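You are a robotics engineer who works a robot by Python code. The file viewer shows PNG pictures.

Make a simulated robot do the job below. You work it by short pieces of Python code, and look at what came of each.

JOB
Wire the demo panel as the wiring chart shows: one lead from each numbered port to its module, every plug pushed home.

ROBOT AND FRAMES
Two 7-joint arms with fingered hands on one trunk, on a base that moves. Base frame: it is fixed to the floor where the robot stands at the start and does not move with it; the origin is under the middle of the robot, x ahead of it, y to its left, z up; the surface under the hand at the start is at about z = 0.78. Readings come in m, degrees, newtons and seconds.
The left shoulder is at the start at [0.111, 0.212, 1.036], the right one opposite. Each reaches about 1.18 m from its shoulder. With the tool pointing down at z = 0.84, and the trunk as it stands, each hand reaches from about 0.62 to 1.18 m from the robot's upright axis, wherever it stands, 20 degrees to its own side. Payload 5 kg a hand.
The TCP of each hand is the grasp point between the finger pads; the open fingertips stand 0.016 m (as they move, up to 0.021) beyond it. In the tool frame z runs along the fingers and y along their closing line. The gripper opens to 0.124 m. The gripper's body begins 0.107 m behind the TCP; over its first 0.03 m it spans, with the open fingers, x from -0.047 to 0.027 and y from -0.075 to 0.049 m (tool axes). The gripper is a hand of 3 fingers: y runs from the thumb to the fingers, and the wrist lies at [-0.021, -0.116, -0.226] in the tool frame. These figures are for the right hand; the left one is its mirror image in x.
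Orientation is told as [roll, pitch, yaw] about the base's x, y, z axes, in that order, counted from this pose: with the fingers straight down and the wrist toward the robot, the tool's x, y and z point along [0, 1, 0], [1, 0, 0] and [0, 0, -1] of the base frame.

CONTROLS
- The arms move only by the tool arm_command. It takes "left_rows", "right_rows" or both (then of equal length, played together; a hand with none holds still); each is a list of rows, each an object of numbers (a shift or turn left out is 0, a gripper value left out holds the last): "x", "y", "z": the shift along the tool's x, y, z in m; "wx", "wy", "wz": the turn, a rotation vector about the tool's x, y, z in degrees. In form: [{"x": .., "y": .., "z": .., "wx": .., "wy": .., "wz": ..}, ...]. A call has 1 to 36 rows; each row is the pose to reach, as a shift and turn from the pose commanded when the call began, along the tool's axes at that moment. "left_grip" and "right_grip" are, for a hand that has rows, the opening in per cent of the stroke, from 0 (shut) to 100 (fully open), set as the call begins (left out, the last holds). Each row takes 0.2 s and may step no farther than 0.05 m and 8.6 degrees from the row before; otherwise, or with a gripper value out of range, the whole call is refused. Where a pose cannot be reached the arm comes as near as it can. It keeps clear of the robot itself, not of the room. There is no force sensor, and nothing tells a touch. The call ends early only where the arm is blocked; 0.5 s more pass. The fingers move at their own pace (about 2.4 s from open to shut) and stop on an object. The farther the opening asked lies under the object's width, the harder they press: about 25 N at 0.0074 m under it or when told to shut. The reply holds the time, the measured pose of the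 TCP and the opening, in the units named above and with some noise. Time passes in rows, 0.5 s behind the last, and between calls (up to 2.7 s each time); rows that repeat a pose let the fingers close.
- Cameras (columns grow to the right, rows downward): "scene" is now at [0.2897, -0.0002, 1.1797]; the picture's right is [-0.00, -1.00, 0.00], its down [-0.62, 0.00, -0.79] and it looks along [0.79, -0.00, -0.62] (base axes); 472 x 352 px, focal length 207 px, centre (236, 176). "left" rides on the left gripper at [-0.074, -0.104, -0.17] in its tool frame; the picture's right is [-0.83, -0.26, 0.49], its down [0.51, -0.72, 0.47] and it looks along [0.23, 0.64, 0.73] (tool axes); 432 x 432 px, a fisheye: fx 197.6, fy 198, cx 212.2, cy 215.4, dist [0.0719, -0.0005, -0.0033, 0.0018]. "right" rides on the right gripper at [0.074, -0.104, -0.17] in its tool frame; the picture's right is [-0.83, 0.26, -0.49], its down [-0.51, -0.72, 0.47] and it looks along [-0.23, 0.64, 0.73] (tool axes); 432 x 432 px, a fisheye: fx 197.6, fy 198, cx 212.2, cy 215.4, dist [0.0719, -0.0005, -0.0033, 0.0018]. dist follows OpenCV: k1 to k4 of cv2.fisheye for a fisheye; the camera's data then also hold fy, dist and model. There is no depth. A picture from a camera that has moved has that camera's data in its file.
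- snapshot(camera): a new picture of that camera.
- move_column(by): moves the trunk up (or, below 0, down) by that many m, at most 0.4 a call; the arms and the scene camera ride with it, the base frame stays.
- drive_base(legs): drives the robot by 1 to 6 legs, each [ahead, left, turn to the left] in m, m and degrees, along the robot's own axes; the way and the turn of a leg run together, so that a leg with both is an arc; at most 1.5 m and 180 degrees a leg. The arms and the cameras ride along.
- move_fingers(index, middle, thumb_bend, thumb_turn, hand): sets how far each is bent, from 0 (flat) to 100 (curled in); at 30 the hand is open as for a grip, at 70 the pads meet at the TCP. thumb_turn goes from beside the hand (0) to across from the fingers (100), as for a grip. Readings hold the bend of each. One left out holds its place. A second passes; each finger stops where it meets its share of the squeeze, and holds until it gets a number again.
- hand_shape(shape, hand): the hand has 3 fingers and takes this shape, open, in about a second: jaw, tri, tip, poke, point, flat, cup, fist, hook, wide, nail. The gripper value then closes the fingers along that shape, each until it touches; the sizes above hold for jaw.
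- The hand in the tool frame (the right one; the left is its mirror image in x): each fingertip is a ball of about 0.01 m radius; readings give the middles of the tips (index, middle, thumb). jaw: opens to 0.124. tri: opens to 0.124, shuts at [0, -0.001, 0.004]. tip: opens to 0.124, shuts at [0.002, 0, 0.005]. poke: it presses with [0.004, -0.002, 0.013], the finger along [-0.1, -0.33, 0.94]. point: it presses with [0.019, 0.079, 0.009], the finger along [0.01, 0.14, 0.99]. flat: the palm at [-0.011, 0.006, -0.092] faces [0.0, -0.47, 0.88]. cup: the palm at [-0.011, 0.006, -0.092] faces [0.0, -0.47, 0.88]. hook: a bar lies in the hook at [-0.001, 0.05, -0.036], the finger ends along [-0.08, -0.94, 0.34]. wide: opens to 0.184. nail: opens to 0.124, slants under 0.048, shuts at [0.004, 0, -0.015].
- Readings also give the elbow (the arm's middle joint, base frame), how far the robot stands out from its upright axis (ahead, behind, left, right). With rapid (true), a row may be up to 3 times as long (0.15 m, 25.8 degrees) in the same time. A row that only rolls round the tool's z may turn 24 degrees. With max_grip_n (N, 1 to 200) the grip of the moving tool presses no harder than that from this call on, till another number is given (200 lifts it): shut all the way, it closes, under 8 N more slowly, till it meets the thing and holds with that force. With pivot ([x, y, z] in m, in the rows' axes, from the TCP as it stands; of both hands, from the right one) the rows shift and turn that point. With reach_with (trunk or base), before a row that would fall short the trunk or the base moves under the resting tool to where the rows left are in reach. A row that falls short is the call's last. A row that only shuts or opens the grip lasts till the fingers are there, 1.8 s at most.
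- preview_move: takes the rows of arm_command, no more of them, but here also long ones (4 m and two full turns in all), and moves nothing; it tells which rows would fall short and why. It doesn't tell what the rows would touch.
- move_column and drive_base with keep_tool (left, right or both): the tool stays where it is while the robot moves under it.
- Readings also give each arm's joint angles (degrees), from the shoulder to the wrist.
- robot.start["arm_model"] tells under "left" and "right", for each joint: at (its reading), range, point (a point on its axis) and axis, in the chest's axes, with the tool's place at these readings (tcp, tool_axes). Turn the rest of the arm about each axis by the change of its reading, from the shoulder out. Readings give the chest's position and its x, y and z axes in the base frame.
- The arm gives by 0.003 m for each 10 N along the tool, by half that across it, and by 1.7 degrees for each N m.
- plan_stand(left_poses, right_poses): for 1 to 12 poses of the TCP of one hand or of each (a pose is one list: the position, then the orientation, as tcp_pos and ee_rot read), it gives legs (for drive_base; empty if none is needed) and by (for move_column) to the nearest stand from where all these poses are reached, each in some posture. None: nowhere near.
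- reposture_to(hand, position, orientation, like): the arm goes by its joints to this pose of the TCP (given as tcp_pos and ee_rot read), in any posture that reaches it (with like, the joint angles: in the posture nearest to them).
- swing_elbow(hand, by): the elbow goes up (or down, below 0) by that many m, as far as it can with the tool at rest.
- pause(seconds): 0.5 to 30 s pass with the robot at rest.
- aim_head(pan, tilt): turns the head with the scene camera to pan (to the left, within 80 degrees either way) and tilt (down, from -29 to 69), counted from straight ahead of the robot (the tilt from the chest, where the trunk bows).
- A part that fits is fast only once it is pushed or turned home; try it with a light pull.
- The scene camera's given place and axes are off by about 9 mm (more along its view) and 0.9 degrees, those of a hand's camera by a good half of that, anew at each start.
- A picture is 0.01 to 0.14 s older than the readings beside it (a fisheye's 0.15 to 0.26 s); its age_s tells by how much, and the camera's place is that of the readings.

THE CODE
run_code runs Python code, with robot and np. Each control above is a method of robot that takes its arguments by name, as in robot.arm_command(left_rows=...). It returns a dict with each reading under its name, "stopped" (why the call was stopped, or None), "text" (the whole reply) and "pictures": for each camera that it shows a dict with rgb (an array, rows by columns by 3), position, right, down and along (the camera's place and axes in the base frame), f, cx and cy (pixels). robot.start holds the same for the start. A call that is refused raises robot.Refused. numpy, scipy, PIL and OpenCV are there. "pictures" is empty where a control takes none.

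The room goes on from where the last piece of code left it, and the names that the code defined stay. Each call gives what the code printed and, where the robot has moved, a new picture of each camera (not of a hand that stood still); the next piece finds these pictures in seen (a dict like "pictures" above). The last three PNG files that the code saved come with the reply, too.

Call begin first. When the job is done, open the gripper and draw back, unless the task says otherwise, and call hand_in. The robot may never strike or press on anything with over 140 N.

Request:
begin()

```text
The code runs in /workdir/runs/start0.
time_s: 0.0
left_tcp_pos: [0.6335, 0.2792, 1.0257]
left_ee_rot: [0.0, 0.0, 0.0]
left_width: 0.1237
left_shape: jaw
left_bend: [30.0, 30.0, 30.0, 97.0]
left_fingertips: [[-0.0086, 0.0702, 0.0042], [0.0161, 0.0713, 0.0053], [0.0003, -0.0715, 0.0021]]
left_joint angles: [103.1, 53.5, -24.3, 128.0, 68.1, -115.2, 49.4]
left_elbow: [0.3917, 0.5879, 0.9392]
right_tcp_pos: [0.6437, -0.2596, 1.0614]
right_ee_rot: [0.0, -0.1, 0.0]
right_width: 0.1235
right_shape: jaw
right_bend: [30.0, 30.0, 30.0, 97.0]
right_fingertips: [[0.0088, 0.0708, 0.0046], [-0.0159, 0.0725, 0.0055], [-0.0002, -0.0722, 0.0022]]
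right_joint angles: [114.3, 54.4, -34.6, 124.9, -108.0, 112.7, -127.1]
right_elbow: [0.4011, -0.5884, 0.9927]
trunk travel left (down, up): [-0.225, 0.338]
robot x, y, heading: [-0.0003, 0.0023, 0.0]
stands out: [0.739, 0.302, 0.684, 0.684]
chest position: [0.0952, 0.0006, 1.0487]
chest axes: [[0.7808, 0.0, -0.6248], [0.0, 1.0, 0.0], [0.6248, 0.0, 0.7808]]
head pan, tilt: [-0.1, 38.0]
at 0 s; pictures: scene, right, left
```

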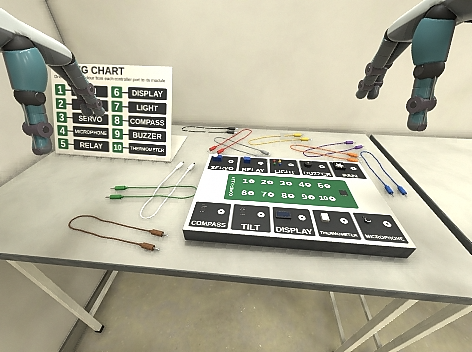

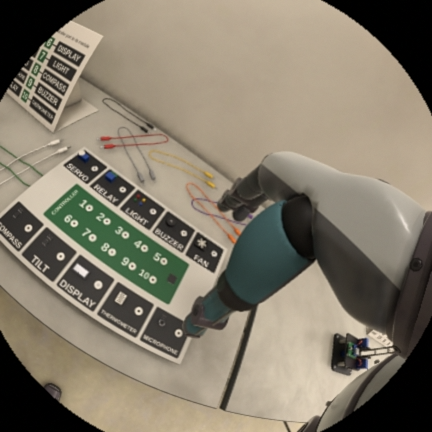

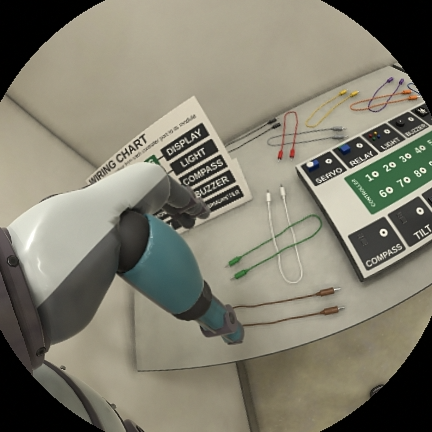

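```python
from PIL import Image
import cv2, json
s=robot.start
print(s.keys())
for k,v in s['pictures'].items():
    print(k,{a:(b if a!='rgb' else b.shape) for a,b in v.items()})
print(s['arm_model'])
def save(img,name,sc=3,crop=None):
    if crop: img=img[crop[1]:crop[3],crop[0]:crop[2]]
    Image.fromarray(cv2.resize(np.ascontiguousarray(img),None,fx=sc,fy=sc,interpolation=cv2.INTER_CUBIC)).save(name)
save(s['pictures']['scene']['rgb'],'a.png',3)
save(s['pictures']['left']['rgb'],'b.png',3)
save(s['pictures']['right']['rgb'],'c.png',3)
print([m for m in dir(robot) if not m.startswith('_')])
import time
```

```text
dict_keys(['stopped', 'text', 'time_s', 'left_tcp_pos', 'left_ee_rot', 'left_width', 'left_shape', 'left_bend', 'left_fingertips', 'left_joint angles', 'left_elbow', 'right_tcp_pos', 'right_ee_rot', 'right_width', 'right_shape', 'right_bend', 'right_fingertips', 'right_joint angles', 'right_elbow', 'trunk travel left (down, up)', 'robot x, y, heading', 'stands out', 'chest position', 'chest axes', 'head pan, tilt', 'pictures', 'arm_model'])
scene {'position': array([ 2.8970e-01, -2.0000e-04,  1.1797e+00]), 'right': array([-0.0021, -1.    ,  0.    ]), 'down': array([-0.6154,  0.0013, -0.7882]), 'along': array([ 0.7882, -0.0016, -0.6154]), 'f': 207.0, 'cx': 236.0, 'cy': 176.0, 'age_s': 0.019, 'rgb': (352, 472, 3)}
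right {'position': array([ 0.54  , -0.1858,  1.2292]), 'right': array([ 0.2622, -0.8307,  0.4912]), 'down': array([-0.7213, -0.5069, -0.4721]), 'along': array([ 0.6412, -0.2304, -0.7321]), 'f': 197.6, 'cx': 212.2, 'cy': 215.4, 'fy': 198.0, 'dist': array([ 0.0719, -0.0005, -0.0033,  0.0018]), 'model': 'fisheye', 'age_s': 0.216, 'rgb': (432, 432, 3)}
left {'position': array([0.5299, 0.2052, 1.1961]), 'right': array([-0.2608, -0.8302, -0.4927]), 'down': array([-0.7217,  0.5066, -0.4716]), 'along': array([ 0.6411,  0.2326, -0.7314]), 'f': 197.6, 'cx': 212.2, 'cy': 215.4, 'fy': 198.0, 'dist': array([ 0.0719, -0.0005, -0.0033,  0.0018]), 'model': 'fisheye', 'age_s': 0.209, 'rgb': (432, 432, 3)}
{'left': {'at': [103.15, 53.49, -24.29, 127.99, 68.1, -115.17, 49.44], 'range': [[-66.0, 170.0], [-23.0, 147.0], [-147.0, 147.0], [2.0, 144.0], [-164.0, 164.0], [-115.0, 115.0], [-172.0, 172.0]], 'point': [[0.02, 0.1279, 0.0], [0.02, 0.2117, 0.0], [0.1031, 0.3271, 0.0194], [0.3013, 0.5875, 0.0993], [0.2826, 0.5076, 0.2199], [0.2026, 0.3011, 0.4227], [0.2559, 0.3011, 0.4091]], 'axis': [[0.0, -1.0, 0.0], [-0.2275, 0.0, 0.9738], [-0.5793, -0.8038, -0.1354], [0.807, -0.5423, -0.2339], [0.2663, 0.6876, -0.6755], [-0.188, -0.6503, -0.7361], [-0.9689, -0.0001, 0.2476]], 'slides': [False, False, False, False, False, False, False], 'tcp': [0.4339, 0.2798, 0.319], 'tool_axes': [[-0.0001, 1.0, 0.0], [0.7808, 0.0, 0.6248], [0.6248, 0.0, -0.7808]]}, 'right': {'at': [114.34, 54.4, -34.61, 124.88, -108.02, 112.7, -127.07], 'range': [[-66.0, 170.0], [-23.0, 147.0], [-147.0, 147.0], [2.0, 144.0], [-164.0, 164.0], [-115.0, 115.0], [-172.0, 172.0]], 'point': [[0.02, -0.128, 0.0], [0.02, -0.2117, 0.0], [0.0961, -0.3284, 0.0344], [0.2766, -0.5889, 0.1485], [0.2605, -0.502, 0.2645], [0.1895, -0.2809, 0.4549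], [0.2428, -0.2809, 0.4413]], 'axis': [[0.0, -1.0, 0.0], [0.4121, 0.0, -0.9111], [0.5303, -0.8131, 0.2399], [-0.8438, -0.4791, 0.2416], [-0.2364, 0.7362, 0.6341], [-0.197, 0.6027, -0.7733], [0.969, -0.0002, -0.2471]], 'slides': [False, False, False, False, False, False, False], 'tcp': [0.4209, -0.2596, 0.3513], 'tool_axes': [[0.0002, 1.0, -0.0002], [0.7805, 0.0, 0.6252], [0.6252, -0.0003, -0.7805]]}}
['Refused', 'start']
at 0 s; pictures: a.png, b.png, c.png
```

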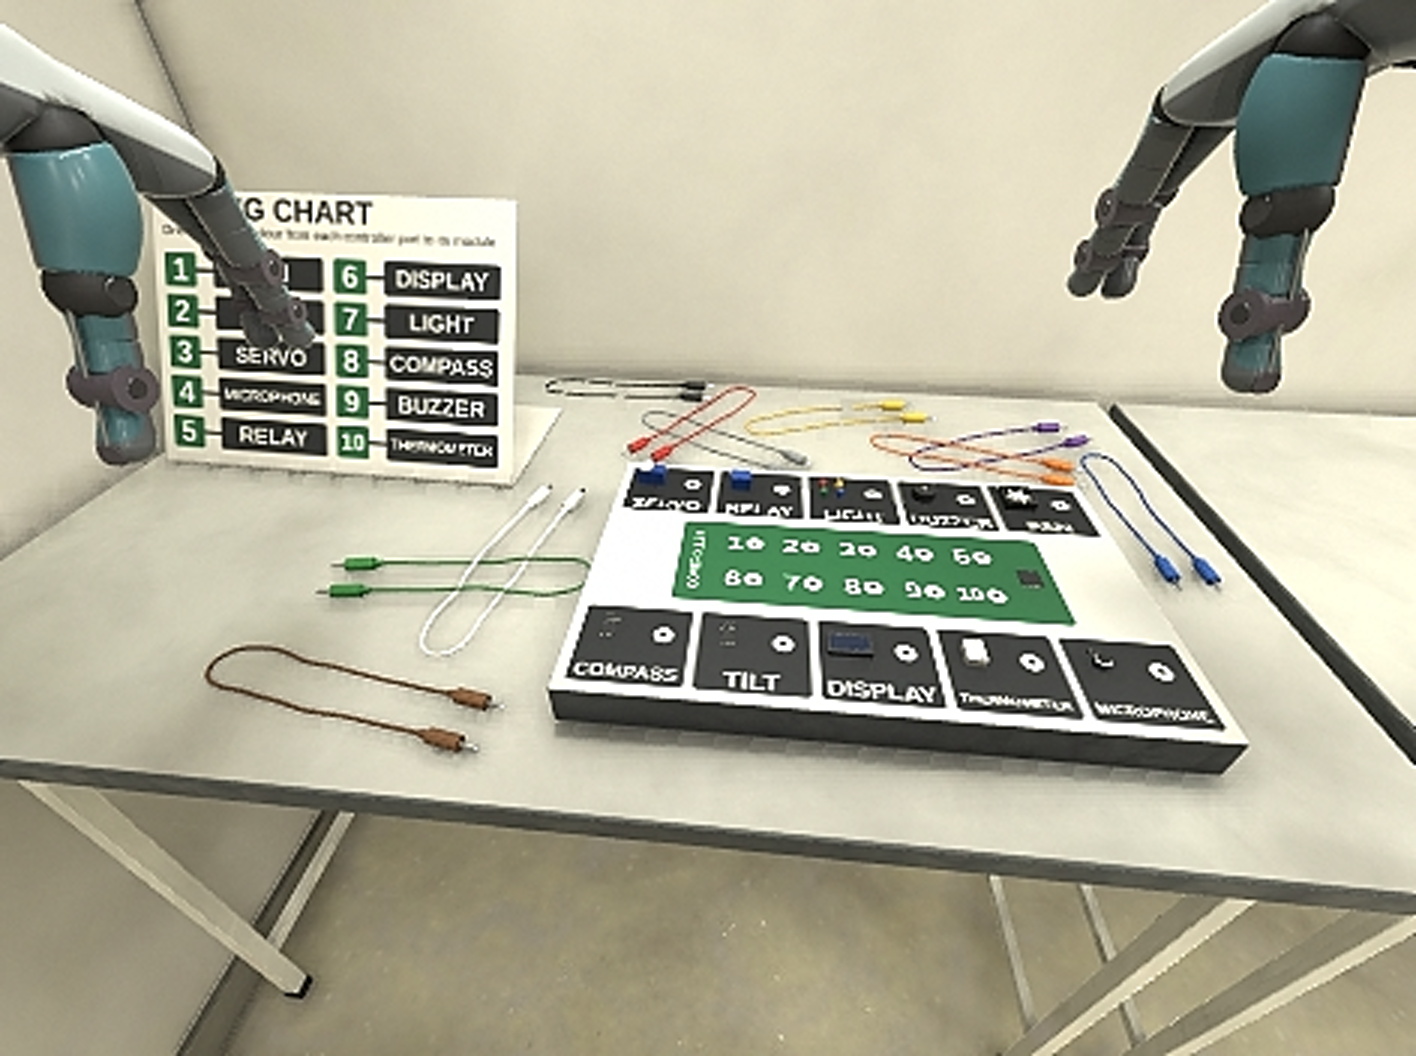

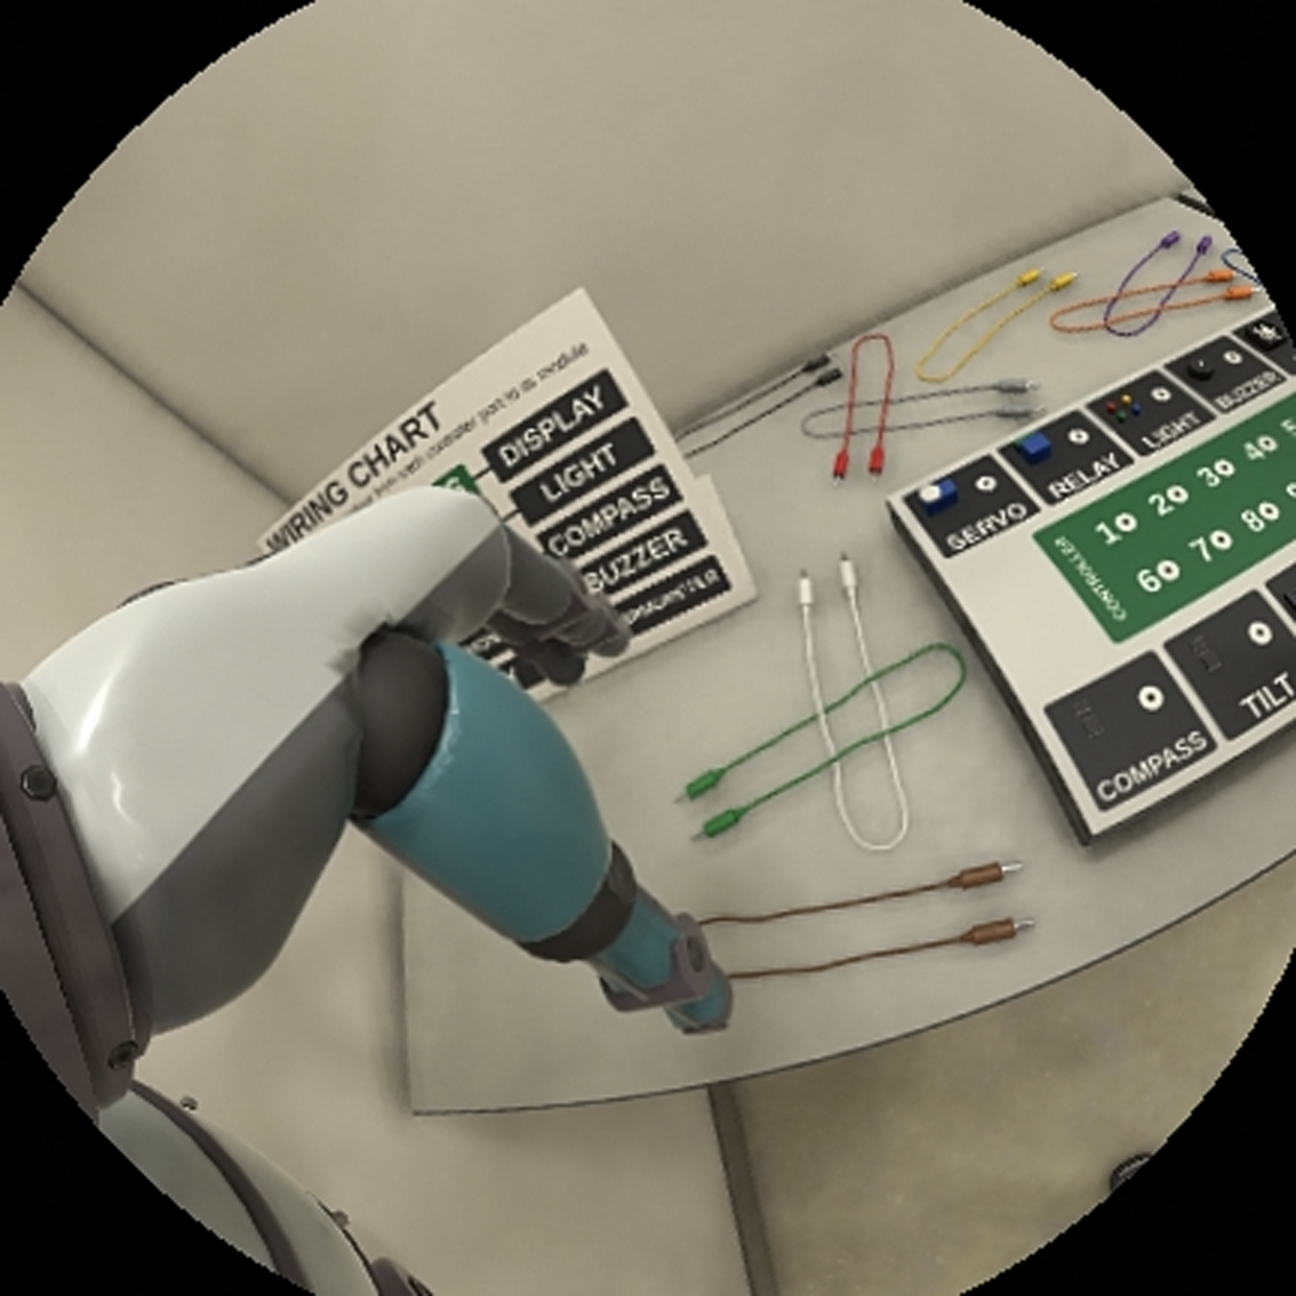

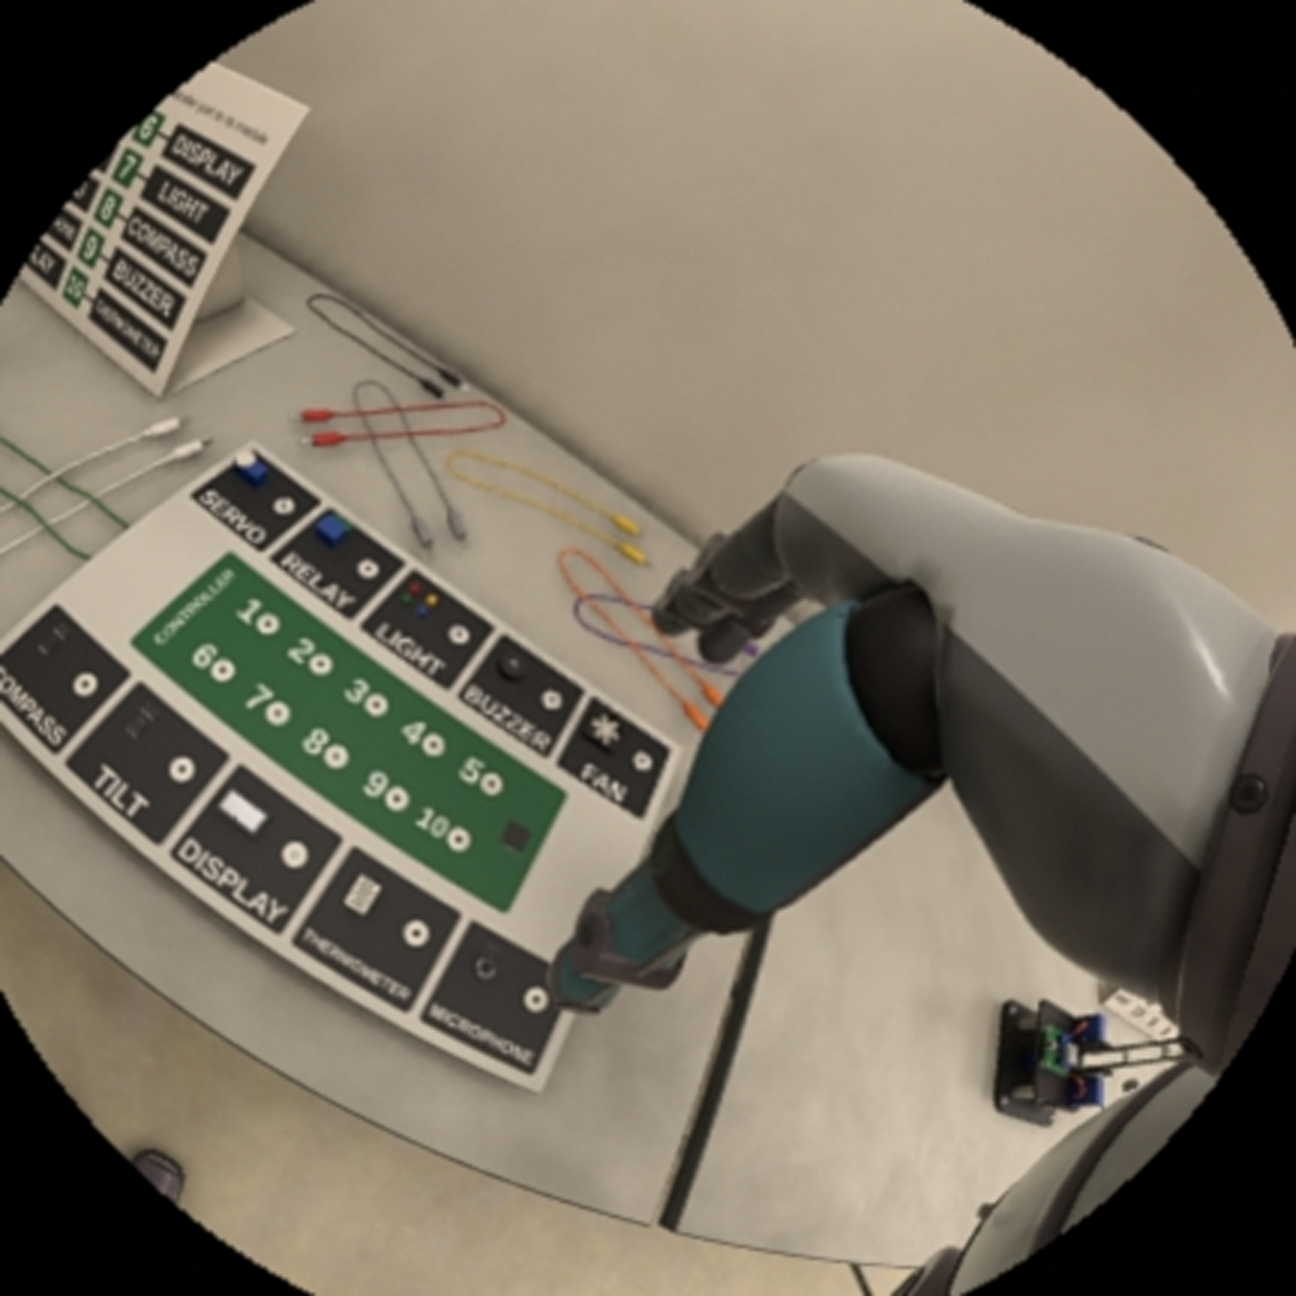

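```python
lib = r'''
import numpy as np, cv2, pickle, time
from PIL import Image
from scipy.spatial.transform import Rotation as Ro, Slerp
from scipy.optimize import least_squares
np.set_printoptions(precision=4,suppress=True,linewidth=160)
A=np.array
R0=A([[0,1,0],[1,0,0],[0,0,-1.]]).T
def rpy2R(r): return Ro.from_euler('xyz',r,degrees=True).as_matrix()@R0
def R2rpy(R): return Ro.from_matrix(R@R0.T).as_euler('xyz',degrees=True)
def rv(v): return Ro.from_rotvec(np.radians(A(v,float))).as_matrix()
def Rz(a): return rv([0,0,a])
def Ry(a): return rv([0,a,0])
def Rx(a): return rv([a,0,0])
def unit(v): v=A(v,float); return v/np.linalg.norm(v,axis=-1,keepdims=True)
def ang(Ra,Rb): return np.degrees(Ro.from_matrix(Ra.T@Rb).magnitude())
def save(img,name,sc=3,crop=None):
    if crop: img=img[max(crop[1],0):crop[3],max(crop[0],0):crop[2]]
    Image.fromarray(cv2.resize(np.ascontiguousarray(img),None,fx=sc,fy=sc,interpolation=cv2.INTER_CUBIC)).save(name)
def camR(c): return np.stack([c['right'],c['down'],c['along']],1)
def proj(c,P):
    P=np.asarray(P,float); q=(P-c['position'])@camR(c)
    if c.get('model')=='fisheye':
        r=np.hypot(q[...,0],q[...,1])+1e-12; t=np.arctan2(r,q[...,2]); k=c['dist']; t2=t*t
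        td=t*(1+t2*(k[0]+t2*(k[1]+t2*(k[2]+t2*k[3]))))
        return np.stack([c['f']*td*q[...,0]/r+c['cx'],c['fy']*td*q[...,1]/r+c['cy']],-1)
    return np.stack([c['f']*q[...,0]/q[...,2]+c['cx'],c['f']*q[...,1]/q[...,2]+c['cy']],-1)
def ray(c,uv):
    uv=np.asarray(uv,float)
    if c.get('model')=='fisheye':
        x=(uv[...,0]-c['cx'])/c['f']; y=(uv[...,1]-c['cy'])/c['fy']; td=np.hypot(x,y)+1e-12; t=td.copy(); k=c['dist']
        for i in range(12):
            t2=t*t; t=td/(1+t2*(k[0]+t2*(k[1]+t2*(k[2]+t2*k[3]))))
        q=np.stack([np.sin(t)*x/td,np.sin(t)*y/td,np.cos(t)],-1)
    else:
        q=unit(np.stack([(uv[...,0]-c['cx'])/c['f'],(uv[...,1]-c['cy'])/c['f'],np.ones(uv.shape[:-1])],-1))
    return q@camR(c).T
def onz(c,uv,z):
    d=ray(c,uv); t=(z-c['position'][2])/d[...,2]; return c['position']+d*t[...,None]
def tri(obs):
    M=np.zeros((3,3)); b=np.zeros(3)
    for c,uv in obs:
        d=ray(c,uv); Q=np.eye(3)-np.outer(d,d); M+=Q; b+=Q@c['position']
    P=np.linalg.solve(M,b); return P,[float(np.round(np.linalg.norm(proj(c,P)-uv),2)) for c,uv in obs]
def ortho(c,z,x0,x1,y0,y1,res=0.001):
    xs=np.arange(x1,x0,-res); ys=np.arange(y1,y0,-res)
    X,Y=np.meshgrid(xs,ys,indexing='ij'); P=np.stack([X,Y,np.full_like(X,z)],-1)
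    uv=proj(c,P).astype(np.float32)
    im=cv2.remap(c['rgb'],uv[...,0],uv[...,1],cv2.INTER_CUBIC)
    im[((P-c['position'])@c['along'])<0]=0
    return im
def grid(im,x1,y1,res,step=0.05):
    im=im.copy(); H,W=im.shape[:2]
    for x in np.arange(np.floor(x1/step)*step,x1-H*res,-step):
        r=int(round((x1-x)/res)); cv2.line(im,(0,r),(12,r),(255,0,0),1); cv2.putText(im,'%.2f'%x,(14,r+4),0,0.4,(255,0,0),1)
    for y in np.arange(np.floor(y1/step)*step,y1-W*res,-step):
        q=int(round((y1-y)/res)); cv2.line(im,(q,0),(q,12),(255,0,0),1); cv2.putText(im,'%.2f'%y,(q-16,24),0,0.4,(255,0,0),1)
    return im
'''
open('lib0.py','w').write(lib); exec(lib)
P=s['pictures']
def u3(x,y): return (A([x,y])+0.5)/3-0.5
for n,l,r,sc in [('servo',(986,483),(284,506),(692,484)),('relay',(1079,436),(368,568),(782,490)),('compass',(1151,697),(85,684),(663,635)),('tilt',(1260,632),(181,769),(783,643)),('p1',(1126,522),(268,624),(754,543)),('white1',(806,590),(165,428),(538,495)),('red1',(842,463),(316,415),(640,444))]:
    print(n,tri([(P['left'],u3(*l)),(P['right'],u3(*r)),(P['scene'],u3(*sc))]))
im=ortho(P['scene'],0.785,0.45,1.2,-0.55,0.65,0.001)
Image.fromarray(grid(im,1.2,0.65,0.001)).save('a.png')
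for i in range(4):
    r=robot.pause(seconds=0.5); print(r['left_tcp_pos'],r['left_ee_rot'],r['right_tcp_pos'],r['right_ee_rot'],r['robot x, y, heading'],r['left_joint angles'])
```

```text
servo (array([0.8176, 0.013 , 0.826 ]), [2.22, 2.11, 0.98])
relay (array([ 0.8086, -0.0774,  0.8257]), [2.24, 2.45, 0.85])
compass (array([0.6129, 0.0327, 0.8258]), [2.21, 2.18, 0.67])
tilt (array([ 0.6039, -0.0573,  0.826 ]), [2.05, 2.01, 0.42])
p1 (array([ 0.7226, -0.0439,  0.8258]), [2.28, 2.2, 0.84])
white1 (array([0.8442, 0.1794, 0.7934]), [1.91, 1.55, 1.53])
red1 (array([0.9544, 0.08  , 0.7934]), [2.01, 1.92, 0.82])
[0.6335, 0.2792, 1.0258] [0.0, 0.0, 0.0] [0.6437, -0.2596, 1.0614] [0.0, -0.1, 0.0] [-0.0003, 0.0023, 0.0] [103.2, 53.5, -24.3, 128.0, 68.1, -115.2, 49.4]
[0.6335, 0.2792, 1.0257] [0.0, 0.0, 0.0] [0.6437, -0.2596, 1.0614] [0.0, -0.1, 0.0] [-0.0003, 0.0023, 0.0] [103.2, 53.5, -24.3, 128.0, 68.1, -115.2, 49.4]
[0.6335, 0.2792, 1.0257] [0.0, 0.0, 0.0] [0.6437, -0.2596, 1.0614] [0.0, -0.1, 0.0] [-0.0003, 0.0023, 0.0] [103.1, 53.5, -24.3, 128.0, 68.1, -115.2, 49.4]
[0.6335, 0.2792, 1.0257] [0.0, 0.0, 0.0] [0.6437, -0.2596, 1.0614] [0.0, -0.1, 0.0] [-0.0003, 0.0023, 0.0] [103.1, 53.5, -24.3, 128.0, 68.1, -115.2, 49.4]
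at 2 s; pictures: scene, a.png
```

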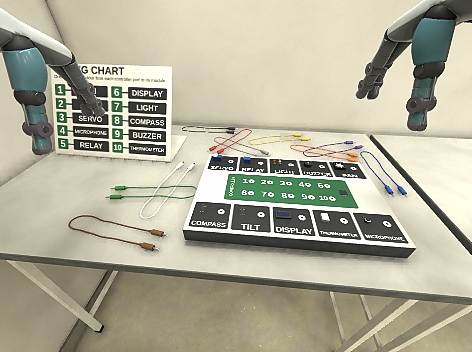

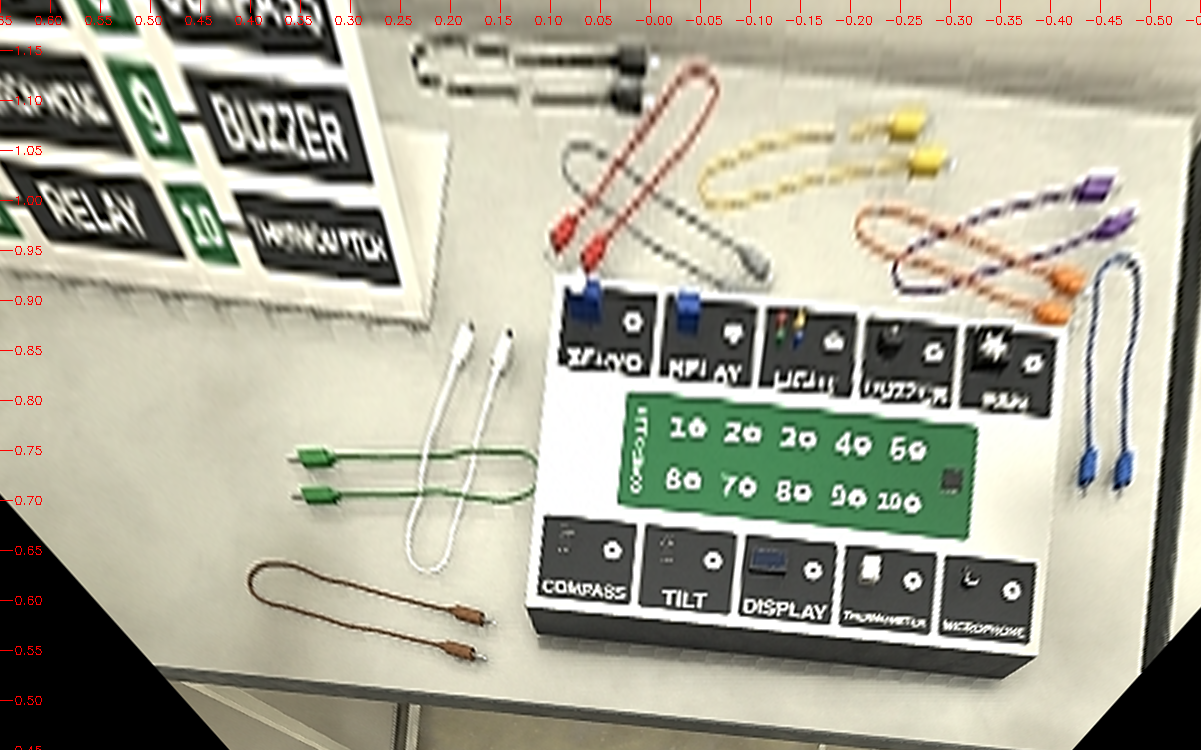

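```python
lib1 = r'''
ST={}
def upd(r):
    for k,v in r.items():
        if k not in('pictures',): ST[k]=v
    return r
def pose(h): return A(ST[h+'_tcp_pos'],float),rpy2R(ST[h+'_ee_rot'])
def mkrows(p0,Ra,wps,step=0.03,dang=6):
    rows=[]; pa,Rp=p0,Ra
    for wp in wps:
        p,R=A(wp[0],float),wp[1]; st=wp[2] if len(wp)>2 else step
        n=max(1,int(np.ceil(max(np.linalg.norm(p-pa)/st,ang(Rp,R)/dang)-1e-6)))
        w=Ro.from_matrix(Rp.T@R).as_rotvec()
        for i in range(1,n+1):
            rows.append((pa+(p-pa)*i/n,Rp@Ro.from_rotvec(w*i/n).as_matrix()))
        pa,Rp=p,R
    return rows
def relrows(p0,Ra,ps):
    out=[]
    for p,R in ps:
        d=Ra.T@(p-p0); w=np.degrees(Ro.from_matrix(Ra.T@R).as_rotvec())
        out.append(dict(zip(['x','y','z','wx','wy','wz'],map(float,np.r_[d,w]))))
    return out
CMD={}
def sync(h): CMD[h]=pose(h)
class Short(Exception): pass
def path(h,wps,step=0.03,dang=6,grip=None,resync=True,strict=True,hold=0,**kw):
    if resync or h not in CMD: sync(h)
    ps=mkrows(*CMD[h],wps,step,dang); ps+= [ps[-1]]*hold
    while ps:
        n=36
        # keep each call's total turn below 170 deg
        ch=[]
        for q in ps[:n]:
            if ch and ang(CMD[h][1],q[1])>170: break
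            ch.append(q)
        ps=ps[len(ch):]
        a={h+'_rows':relrows(*CMD[h],ch)}; a.update(kw)
        if grip is not None: a[h+'_grip']=float(grip); grip=None
        r=upd(robot.arm_command(**a)); CMD[h]=ch[-1]
        if r['stopped']:
            print('STOPPED',r['stopped']); sync(h)
            if strict: raise Short(r['stopped'])
            return r
    return r
def goto(h,p,R=None,**kw):
    if R is None: R=pose(h)[1]
    R=A(R,float)
    if R.shape==(3,): R=rpy2R(R)
    return path(h,[(p,R)],**kw)
def err(h):
    p,R=pose(h); return (p-CMD[h][0])*1000,round(ang(R,CMD[h][1]),2)
def snap(cam):
    r=upd(robot.snapshot(camera=cam)); c=dict(r['pictures'][cam]); c['name']=cam
    c['st']={k:v for k,v in ST.items() if k not in('text','arm_model')}
    return c
def prev(h,wps):
    p0,Ra=pose(h); ps=mkrows(p0,Ra,wps,0.15,25)
    r=robot.preview_move(**{h+'_rows':relrows(p0,Ra,ps)}); return r
def show(h):
    print(h,ST[h+'_tcp_pos'],ST[h+'_ee_rot'],'w',ST[h+'_width'],'q',ST[h+'_joint angles'],'elb',ST[h+'_elbow'],'chest',ST['chest position'])
'''
open('lib1.py','w').write(lib1); exec(lib1)
upd(s); upd(r)
print(prev('left',[([0.70,0.12,1.0],rpy2R([0,0,0]))]))
r=goto('left',[0.70,0.12,1.0],[0,0,0]); print(r['text']); print(err('left'))
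c=snap('left'); print(ST['text'])
save(snap('scene')['rgb'],'a.png',6,(40,55,180,170))
```

```text
{'stopped': None, 'text': 'every row is in reach\nleft fingertips at the last pose, as now bent (base frame): [[0.771, 0.112, 0.997], [0.771, 0.137, 0.996], [0.628, 0.121, 0.999]]', 'every row is in reach': '', 'left fingertips at the last pose, as now bent (base frame)': [[0.771, 0.112, 0.997], [0.771, 0.137, 0.996], [0.628, 0.121, 0.999]], 'pictures': {}}
time_s: 4.3
left_tcp_pos: [0.6991, 0.1206, 1.0003]
left_ee_rot: [0.0, 0.0, 0.0]
left_width: 0.1236
left_shape: jaw
left_bend: [30.0, 30.0, 30.0, 97.0]
left_fingertips: [[-0.0086, 0.0702, 0.0042], [0.0161, 0.0713, 0.0053], [0.0003, -0.0715, 0.0021]]
left_joint angles: [125.7, 44.8, -60.4, 121.3, 66.0, -103.0, 66.5]
left_elbow: [0.4729, 0.5251, 1.0382]
right_tcp_pos: [0.6435, -0.2595, 1.0615]
right_ee_rot: [0.0, -0.1, 0.0]
right_width: 0.1237
right_shape: jaw
right_bend: [30.0, 30.0, 30.0, 97.0]
right_fingertips: [[0.0088, 0.0708, 0.0046], [-0.0159, 0.0725, 0.0055], [-0.0002, -0.0722, 0.0022]]
right_joint angles: [114.3, 54.4, -34.6, 124.9, -108.0, 112.7, -127.1]
right_elbow: [0.4046, -0.5889, 0.9919]
left joints allow a turn about the tool's z of: [220.0, -110.0]
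trunk travel left (down, up): [-0.225, 0.338]
robot x, y, heading: [-0.0003, 0.0023, 0.0]
stands out: [0.795, 0.302, 0.617, 0.684]
chest position: [0.0949, 0.0007, 1.0492]
chest axes: [[0.7811, -0.0001, -0.6244], [0.0, 1.0, -0.0001], [0.6244, 0.0001, 0.7811]]
head pan, tilt: [-0.1, 38.0]
(array([-0.9,  0.6,  0.3]), np.float64(0.0))
taken
at 4 s; pictures: scene, left, a.png
```

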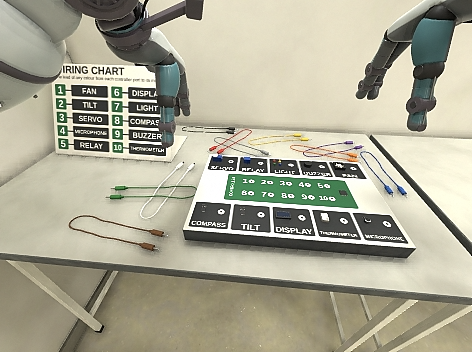

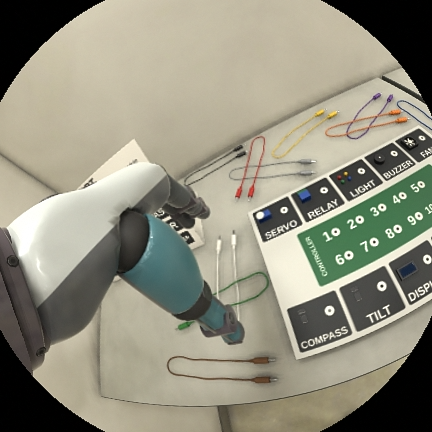

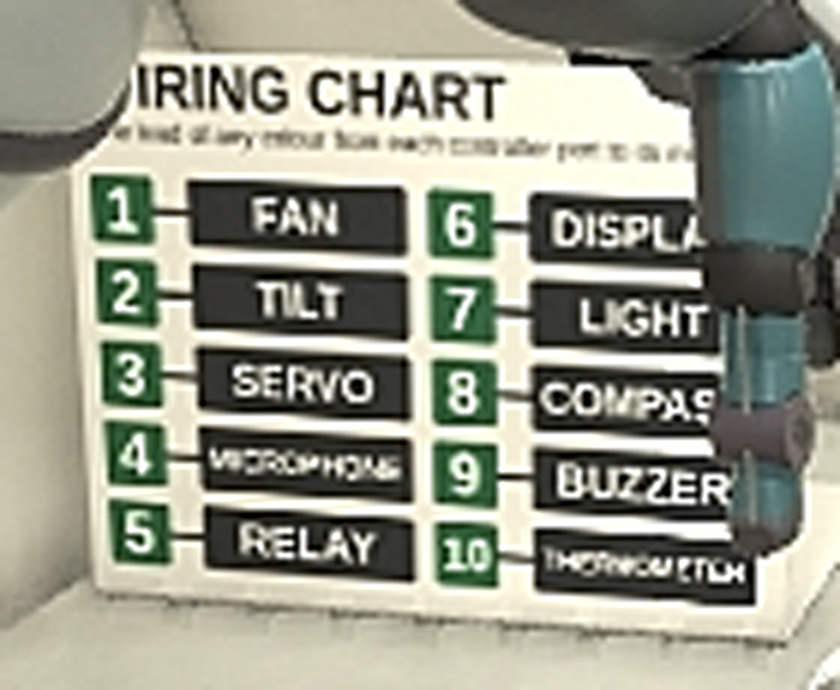

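```python
CAL={'left':[P['left']|{'st':{k:v for k,v in s.items() if k not in('pictures','text','arm_model')},'name':'left'},c],'right':[P['right']|{'st':{k:v for k,v in s.items() if k not in('pictures','text','arm_model')},'name':'right'}]}
goto('right',[0.68,-0.48,1.06],[0,0,0])
views=[([0.72,0.0,0.95],[0,0,0]),([0.74,-0.08,0.91],[0,0,-25]),([0.78,-0.1,0.92],[0,-20,0]),([0.72,-0.1,0.92],[-25,0,-15]),([0.72,-0.06,0.92],[-15,-15,-50]),([0.8,-0.06,0.92],[0,0,-60]),([0.74,-0.1,0.93],[20,-15,-10]),([0.85,-0.05,0.93],[0,-10,25]),([0.92,0.0,0.93],[0,-10,-10])]
for p,o in views:
    pr=prev('left',[(p,rpy2R(o))])
    if 'every row is in reach' not in pr['text']: print(p,o,pr['text'][:300]); continue
    goto('left',p,o); robot.pause(seconds=0.5); CAL['left'].append(snap('left')); print(err('left')); show('left')
goto('left',[0.70,0.25,1.03],[0,0,0])
def mosaic(ims,n=4):
    ims=list(ims); 
    while len(ims)%n: ims.append(np.zeros_like(ims[0]))
    return np.vstack([np.hstack(ims[i:i+n]) for i in range(0,len(ims),n)])
save(mosaic([c['rgb'] for c in CAL['left'][2:]],3),'a.png',1)
```

```text
(array([ 1. ,  1.3, -0.6]), np.float64(0.14))
left [0.721, 0.0013, 0.9494] [0.1, 0.0, 0.1] w 0.1236 q [124.8, 31.1, -67.5, 116.0, 58.3, -103.1, 74.2] elb [0.5389, 0.4316, 1.0204] chest [0.0935, 0.001, 1.0491]
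(array([ 0.1, -2.1,  1.8]), np.float64(0.4))
left [0.7401, -0.0821, 0.9118] [0.0, 0.0, -25.4] w 0.1236 q [121.7, 26.5, -69.0, 109.9, 59.8, -87.1, 52.5] elb [0.5541, 0.3938, 0.9913] chest [0.0945, -0.0008, 1.0466]
(array([ 0.2, -0.3, -0.4]), np.float64(0.19))
left [0.7802, -0.1003, 0.9196] [-0.2, -20.0, 0.1] w 0.1236 q [122.1, 21.2, -75.7, 113.3, 31.2, -98.3, 79.6] elb [0.5675, 0.3526, 0.9911] chest [0.0946, -0.001, 1.0466]
(array([-2.1,  1.8, -0.7]), np.float64(0.33))
left [0.7179, -0.0982, 0.9193] [-24.7, -0.1, -14.9] w 0.1236 q [112.3, 30.6, -60.2, 114.6, 61.2, -78.3, 69.8] elb [0.5268, 0.4312, 0.9336] chest [0.0946, 0.0001, 1.0487]
(array([ 0.8, -1.6, -0.7]), np.float64(0.1))
left [0.7208, -0.0616, 0.9193] [-15.1, -15.0, -50.0] w 0.1236 q [108.1, 37.4, -56.7, 111.9, 78.7, -60.8, 21.3] elb [0.4911, 0.4781, 0.9149] chest [0.0945, 0.0001, 1.0492]
(array([-0.2,  1. , -0.1]), np.float64(0.24))
left [0.7998, -0.059, 0.9199] [-0.2, 0.1, -60.1] w 0.1236 q [119.7, 27.4, -64.0, 94.1, 81.0, -75.2, 3.4] elb [0.5452, 0.4042, 0.9827] chest [0.0944, 0.0003, 1.049]
(array([1.2, 1. , 1.7]), np.float64(0.32))
left [0.7412, -0.099, 0.9317] [19.9, -15.3, -9.9] w 0.1236 q [128.7, 16.1, -80.5, 112.7, 37.2, -108.3, 68.3] elb [0.5774, 0.3125, 1.0408] chest [0.0946, 0.0004, 1.0487]
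(array([-0.8, -0.7, -0.5]), np.float64(0.18))
left [0.8492, -0.0507, 0.9295] [0.1, -9.9, 25.1] w 0.1236 q [129.3, 17.4, -79.5, 95.2, 43.7, -106.8, 91.1] elb [0.5789, 0.3225, 1.049] chest [0.095, 0.0003, 1.0488]
(array([-0.1,  1.8, -0.2]), np.float64(0.29))
left [0.9199, 0.0018, 0.9298] [-0.2, -10.2, -9.9] w 0.1236 q [126.6, 29.2, -75.7, 92.6, 51.3, -74.1, 54.0] elb [0.5459, 0.415, 1.0302] chest [0.095, -0.0, 1.0487]
at 31 s; pictures: scene, right, left, a.png
```

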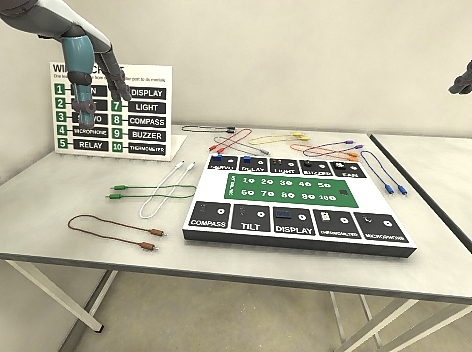

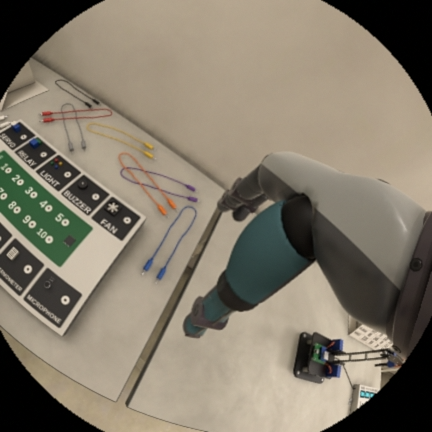

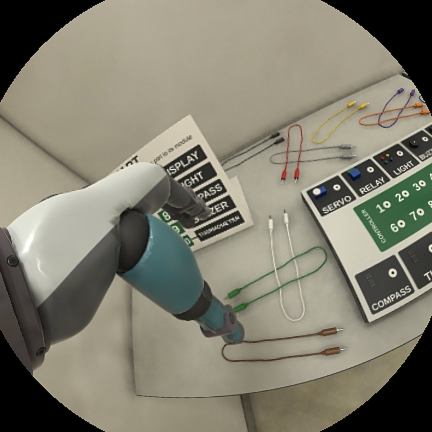

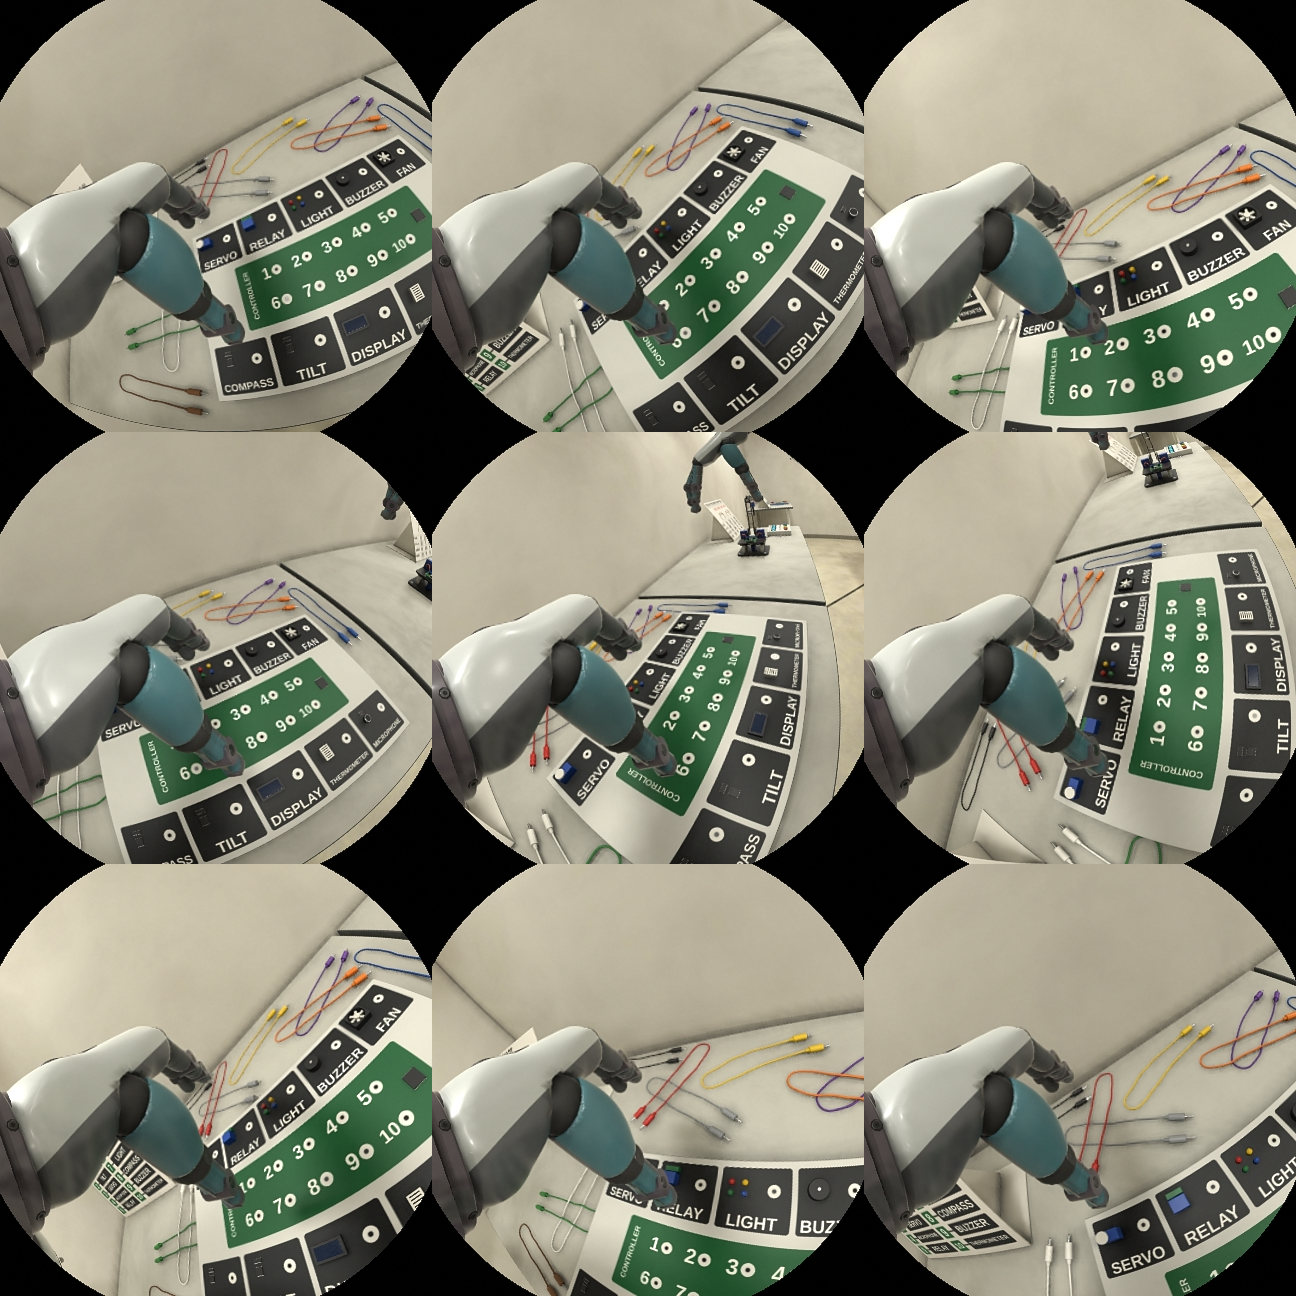

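```python
goto('left',[0.66,0.32,1.08],[0,0,0])
views=[([0.72,-0.3,0.96],[0,0,0]),([0.72,-0.2,0.91],[0,0,25]),([0.77,-0.2,0.92],[0,-20,0]),([0.7,-0.18,0.92],[25,0,15]),([0.70,-0.22,0.92],[15,-15,50]),([0.78,-0.22,0.92],[0,0,60]),([0.72,-0.2,0.93],[-20,-15,10]),([0.83,-0.28,0.93],[0,-10,-25]),([0.92,-0.36,0.93],[0,-10,10]),([0.8,-0.45,0.93],[0,-10,10])]
for p,o in views:
    pr=prev('right',[(p,rpy2R(o))])
    if 'every row is in reach' not in pr['text']: print(p,o,pr['text'][:300]); continue
    goto('right',p,o); robot.pause(seconds=0.5); CAL['right'].append(snap('right')); print(err('right'))
goto('right',[0.70,-0.33,1.03],[0,0,0])
pickle.dump(CAL,open('cal.pkl','wb'))
save(mosaic([c['rgb'] for c in CAL['right'][1:]],4),'a.png',0.75)
```

```text
(array([ 0. , -0.2,  1.3]), np.float64(0.17))
(array([ 0.2, -0.2,  0.8]), np.float64(0.36))
(array([ 0.2,  0.2, -0.2]), np.float64(0.5))
(array([-0.5,  0.3, -0.7]), np.float64(0.66))
[0.7, -0.22, 0.92] [15, -15, 50] right hand would fall short: row 2 (row 2: joint 7 at its end (1 is at the shoulder); short by 0.01 m and 10.0 degrees; another posture of the arm reaches the last pose; with reach_with the robot looks for a place from which the rows are in reach)
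right fingertips at the last pose, as now bent (base
[0.78, -0.22, 0.92] [0, 0, 60] right hand would fall short: row 2, 3 (row 2: joint 7 at its end (1 is at the shoulder); short by 0.006 m and 4.0 degrees; another posture of the arm reaches the last pose; with reach_with the robot looks for a place from which the rows are in reach)
right fingertips at the last pose, as now bent (b
(array([-0.7,  1.6,  0.6]), np.float64(0.72))
(array([ 0.5, -2.1, -0.9]), np.float64(0.47))
(array([0.8, 0.1, 2.1]), np.float64(0.51))
(array([ 0.1,  1.3, -1.2]), np.float64(0.14))
at 52 s; pictures: scene, right, left, a.png
```

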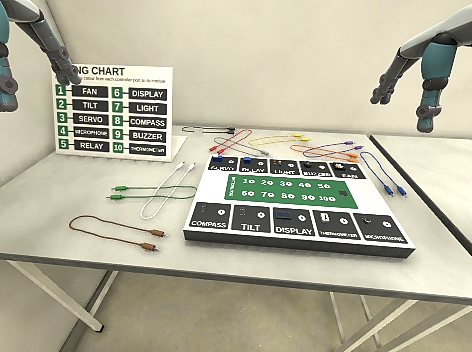

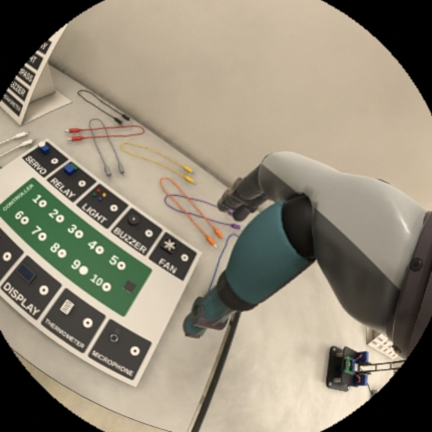

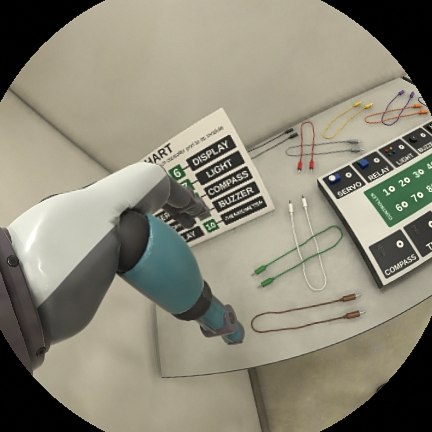

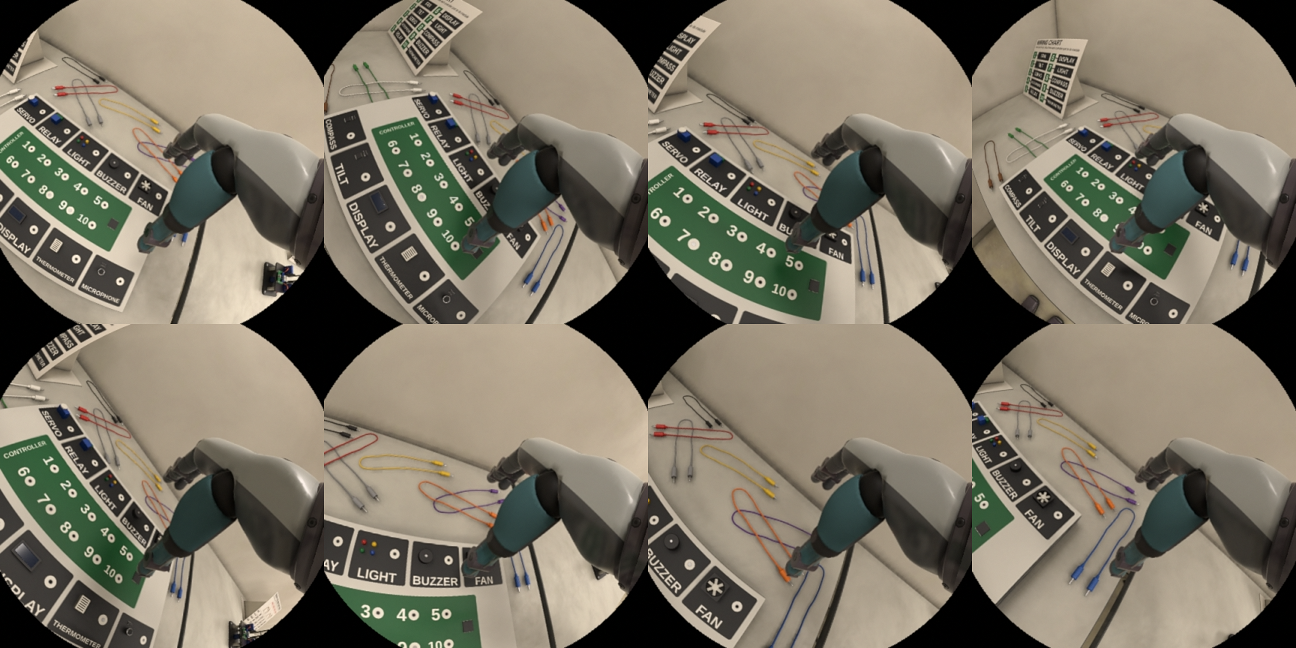

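```python
sp={'SERVO':(692,484),'RELAY':(782,490),'LIGHT':(873,494),'BUZZER':(965,499),'FAN':(1060,505),'1':(754,543),'2':(810,547),'3':(866,551),'4':(924,554),'5':(981,558),'6':(752,579),'7':(812,583),'8':(873,588),'9':(935,592),'10':(997,597),'COMPASS':(663,635),'TILT':(783,643),'DISPLAY':(905,652),'THERMOMETER':(1031,662),'MICROPHONE':(1160,671)}
S={k:onz(P['scene'],u3(*v),0.826) for k,v in sp.items()}
def patch(c,Pc,half=0.016,res=0.0004):
    n=int(round(half/res)); g=np.arange(-n,n+1)*res
    X,Y=np.meshgrid(Pc[0]-g,Pc[1]-g,indexing='ij'); Q=np.stack([X,Y,np.full_like(X,Pc[2])],-1)
    uv=proj(c,Q).astype(np.float32)
    return cv2.remap(c['rgb'],uv[...,0],uv[...,1],cv2.INTER_CUBIC),n
ims=[patch(CAL['left'][i],S[k],0.02)[0] for i in(2,3,4,8) for k in('2','3','8','9','LIGHT','DISPLAY')]+[patch(CAL['right'][i],S[k],0.02)[0] for i in(1,3) for k in('2','3','8','9','LIGHT','DISPLAY')]
save(mosaic(ims,6),'a.png',1.5)
```

```text
at 52 s; pictures: a.png
```

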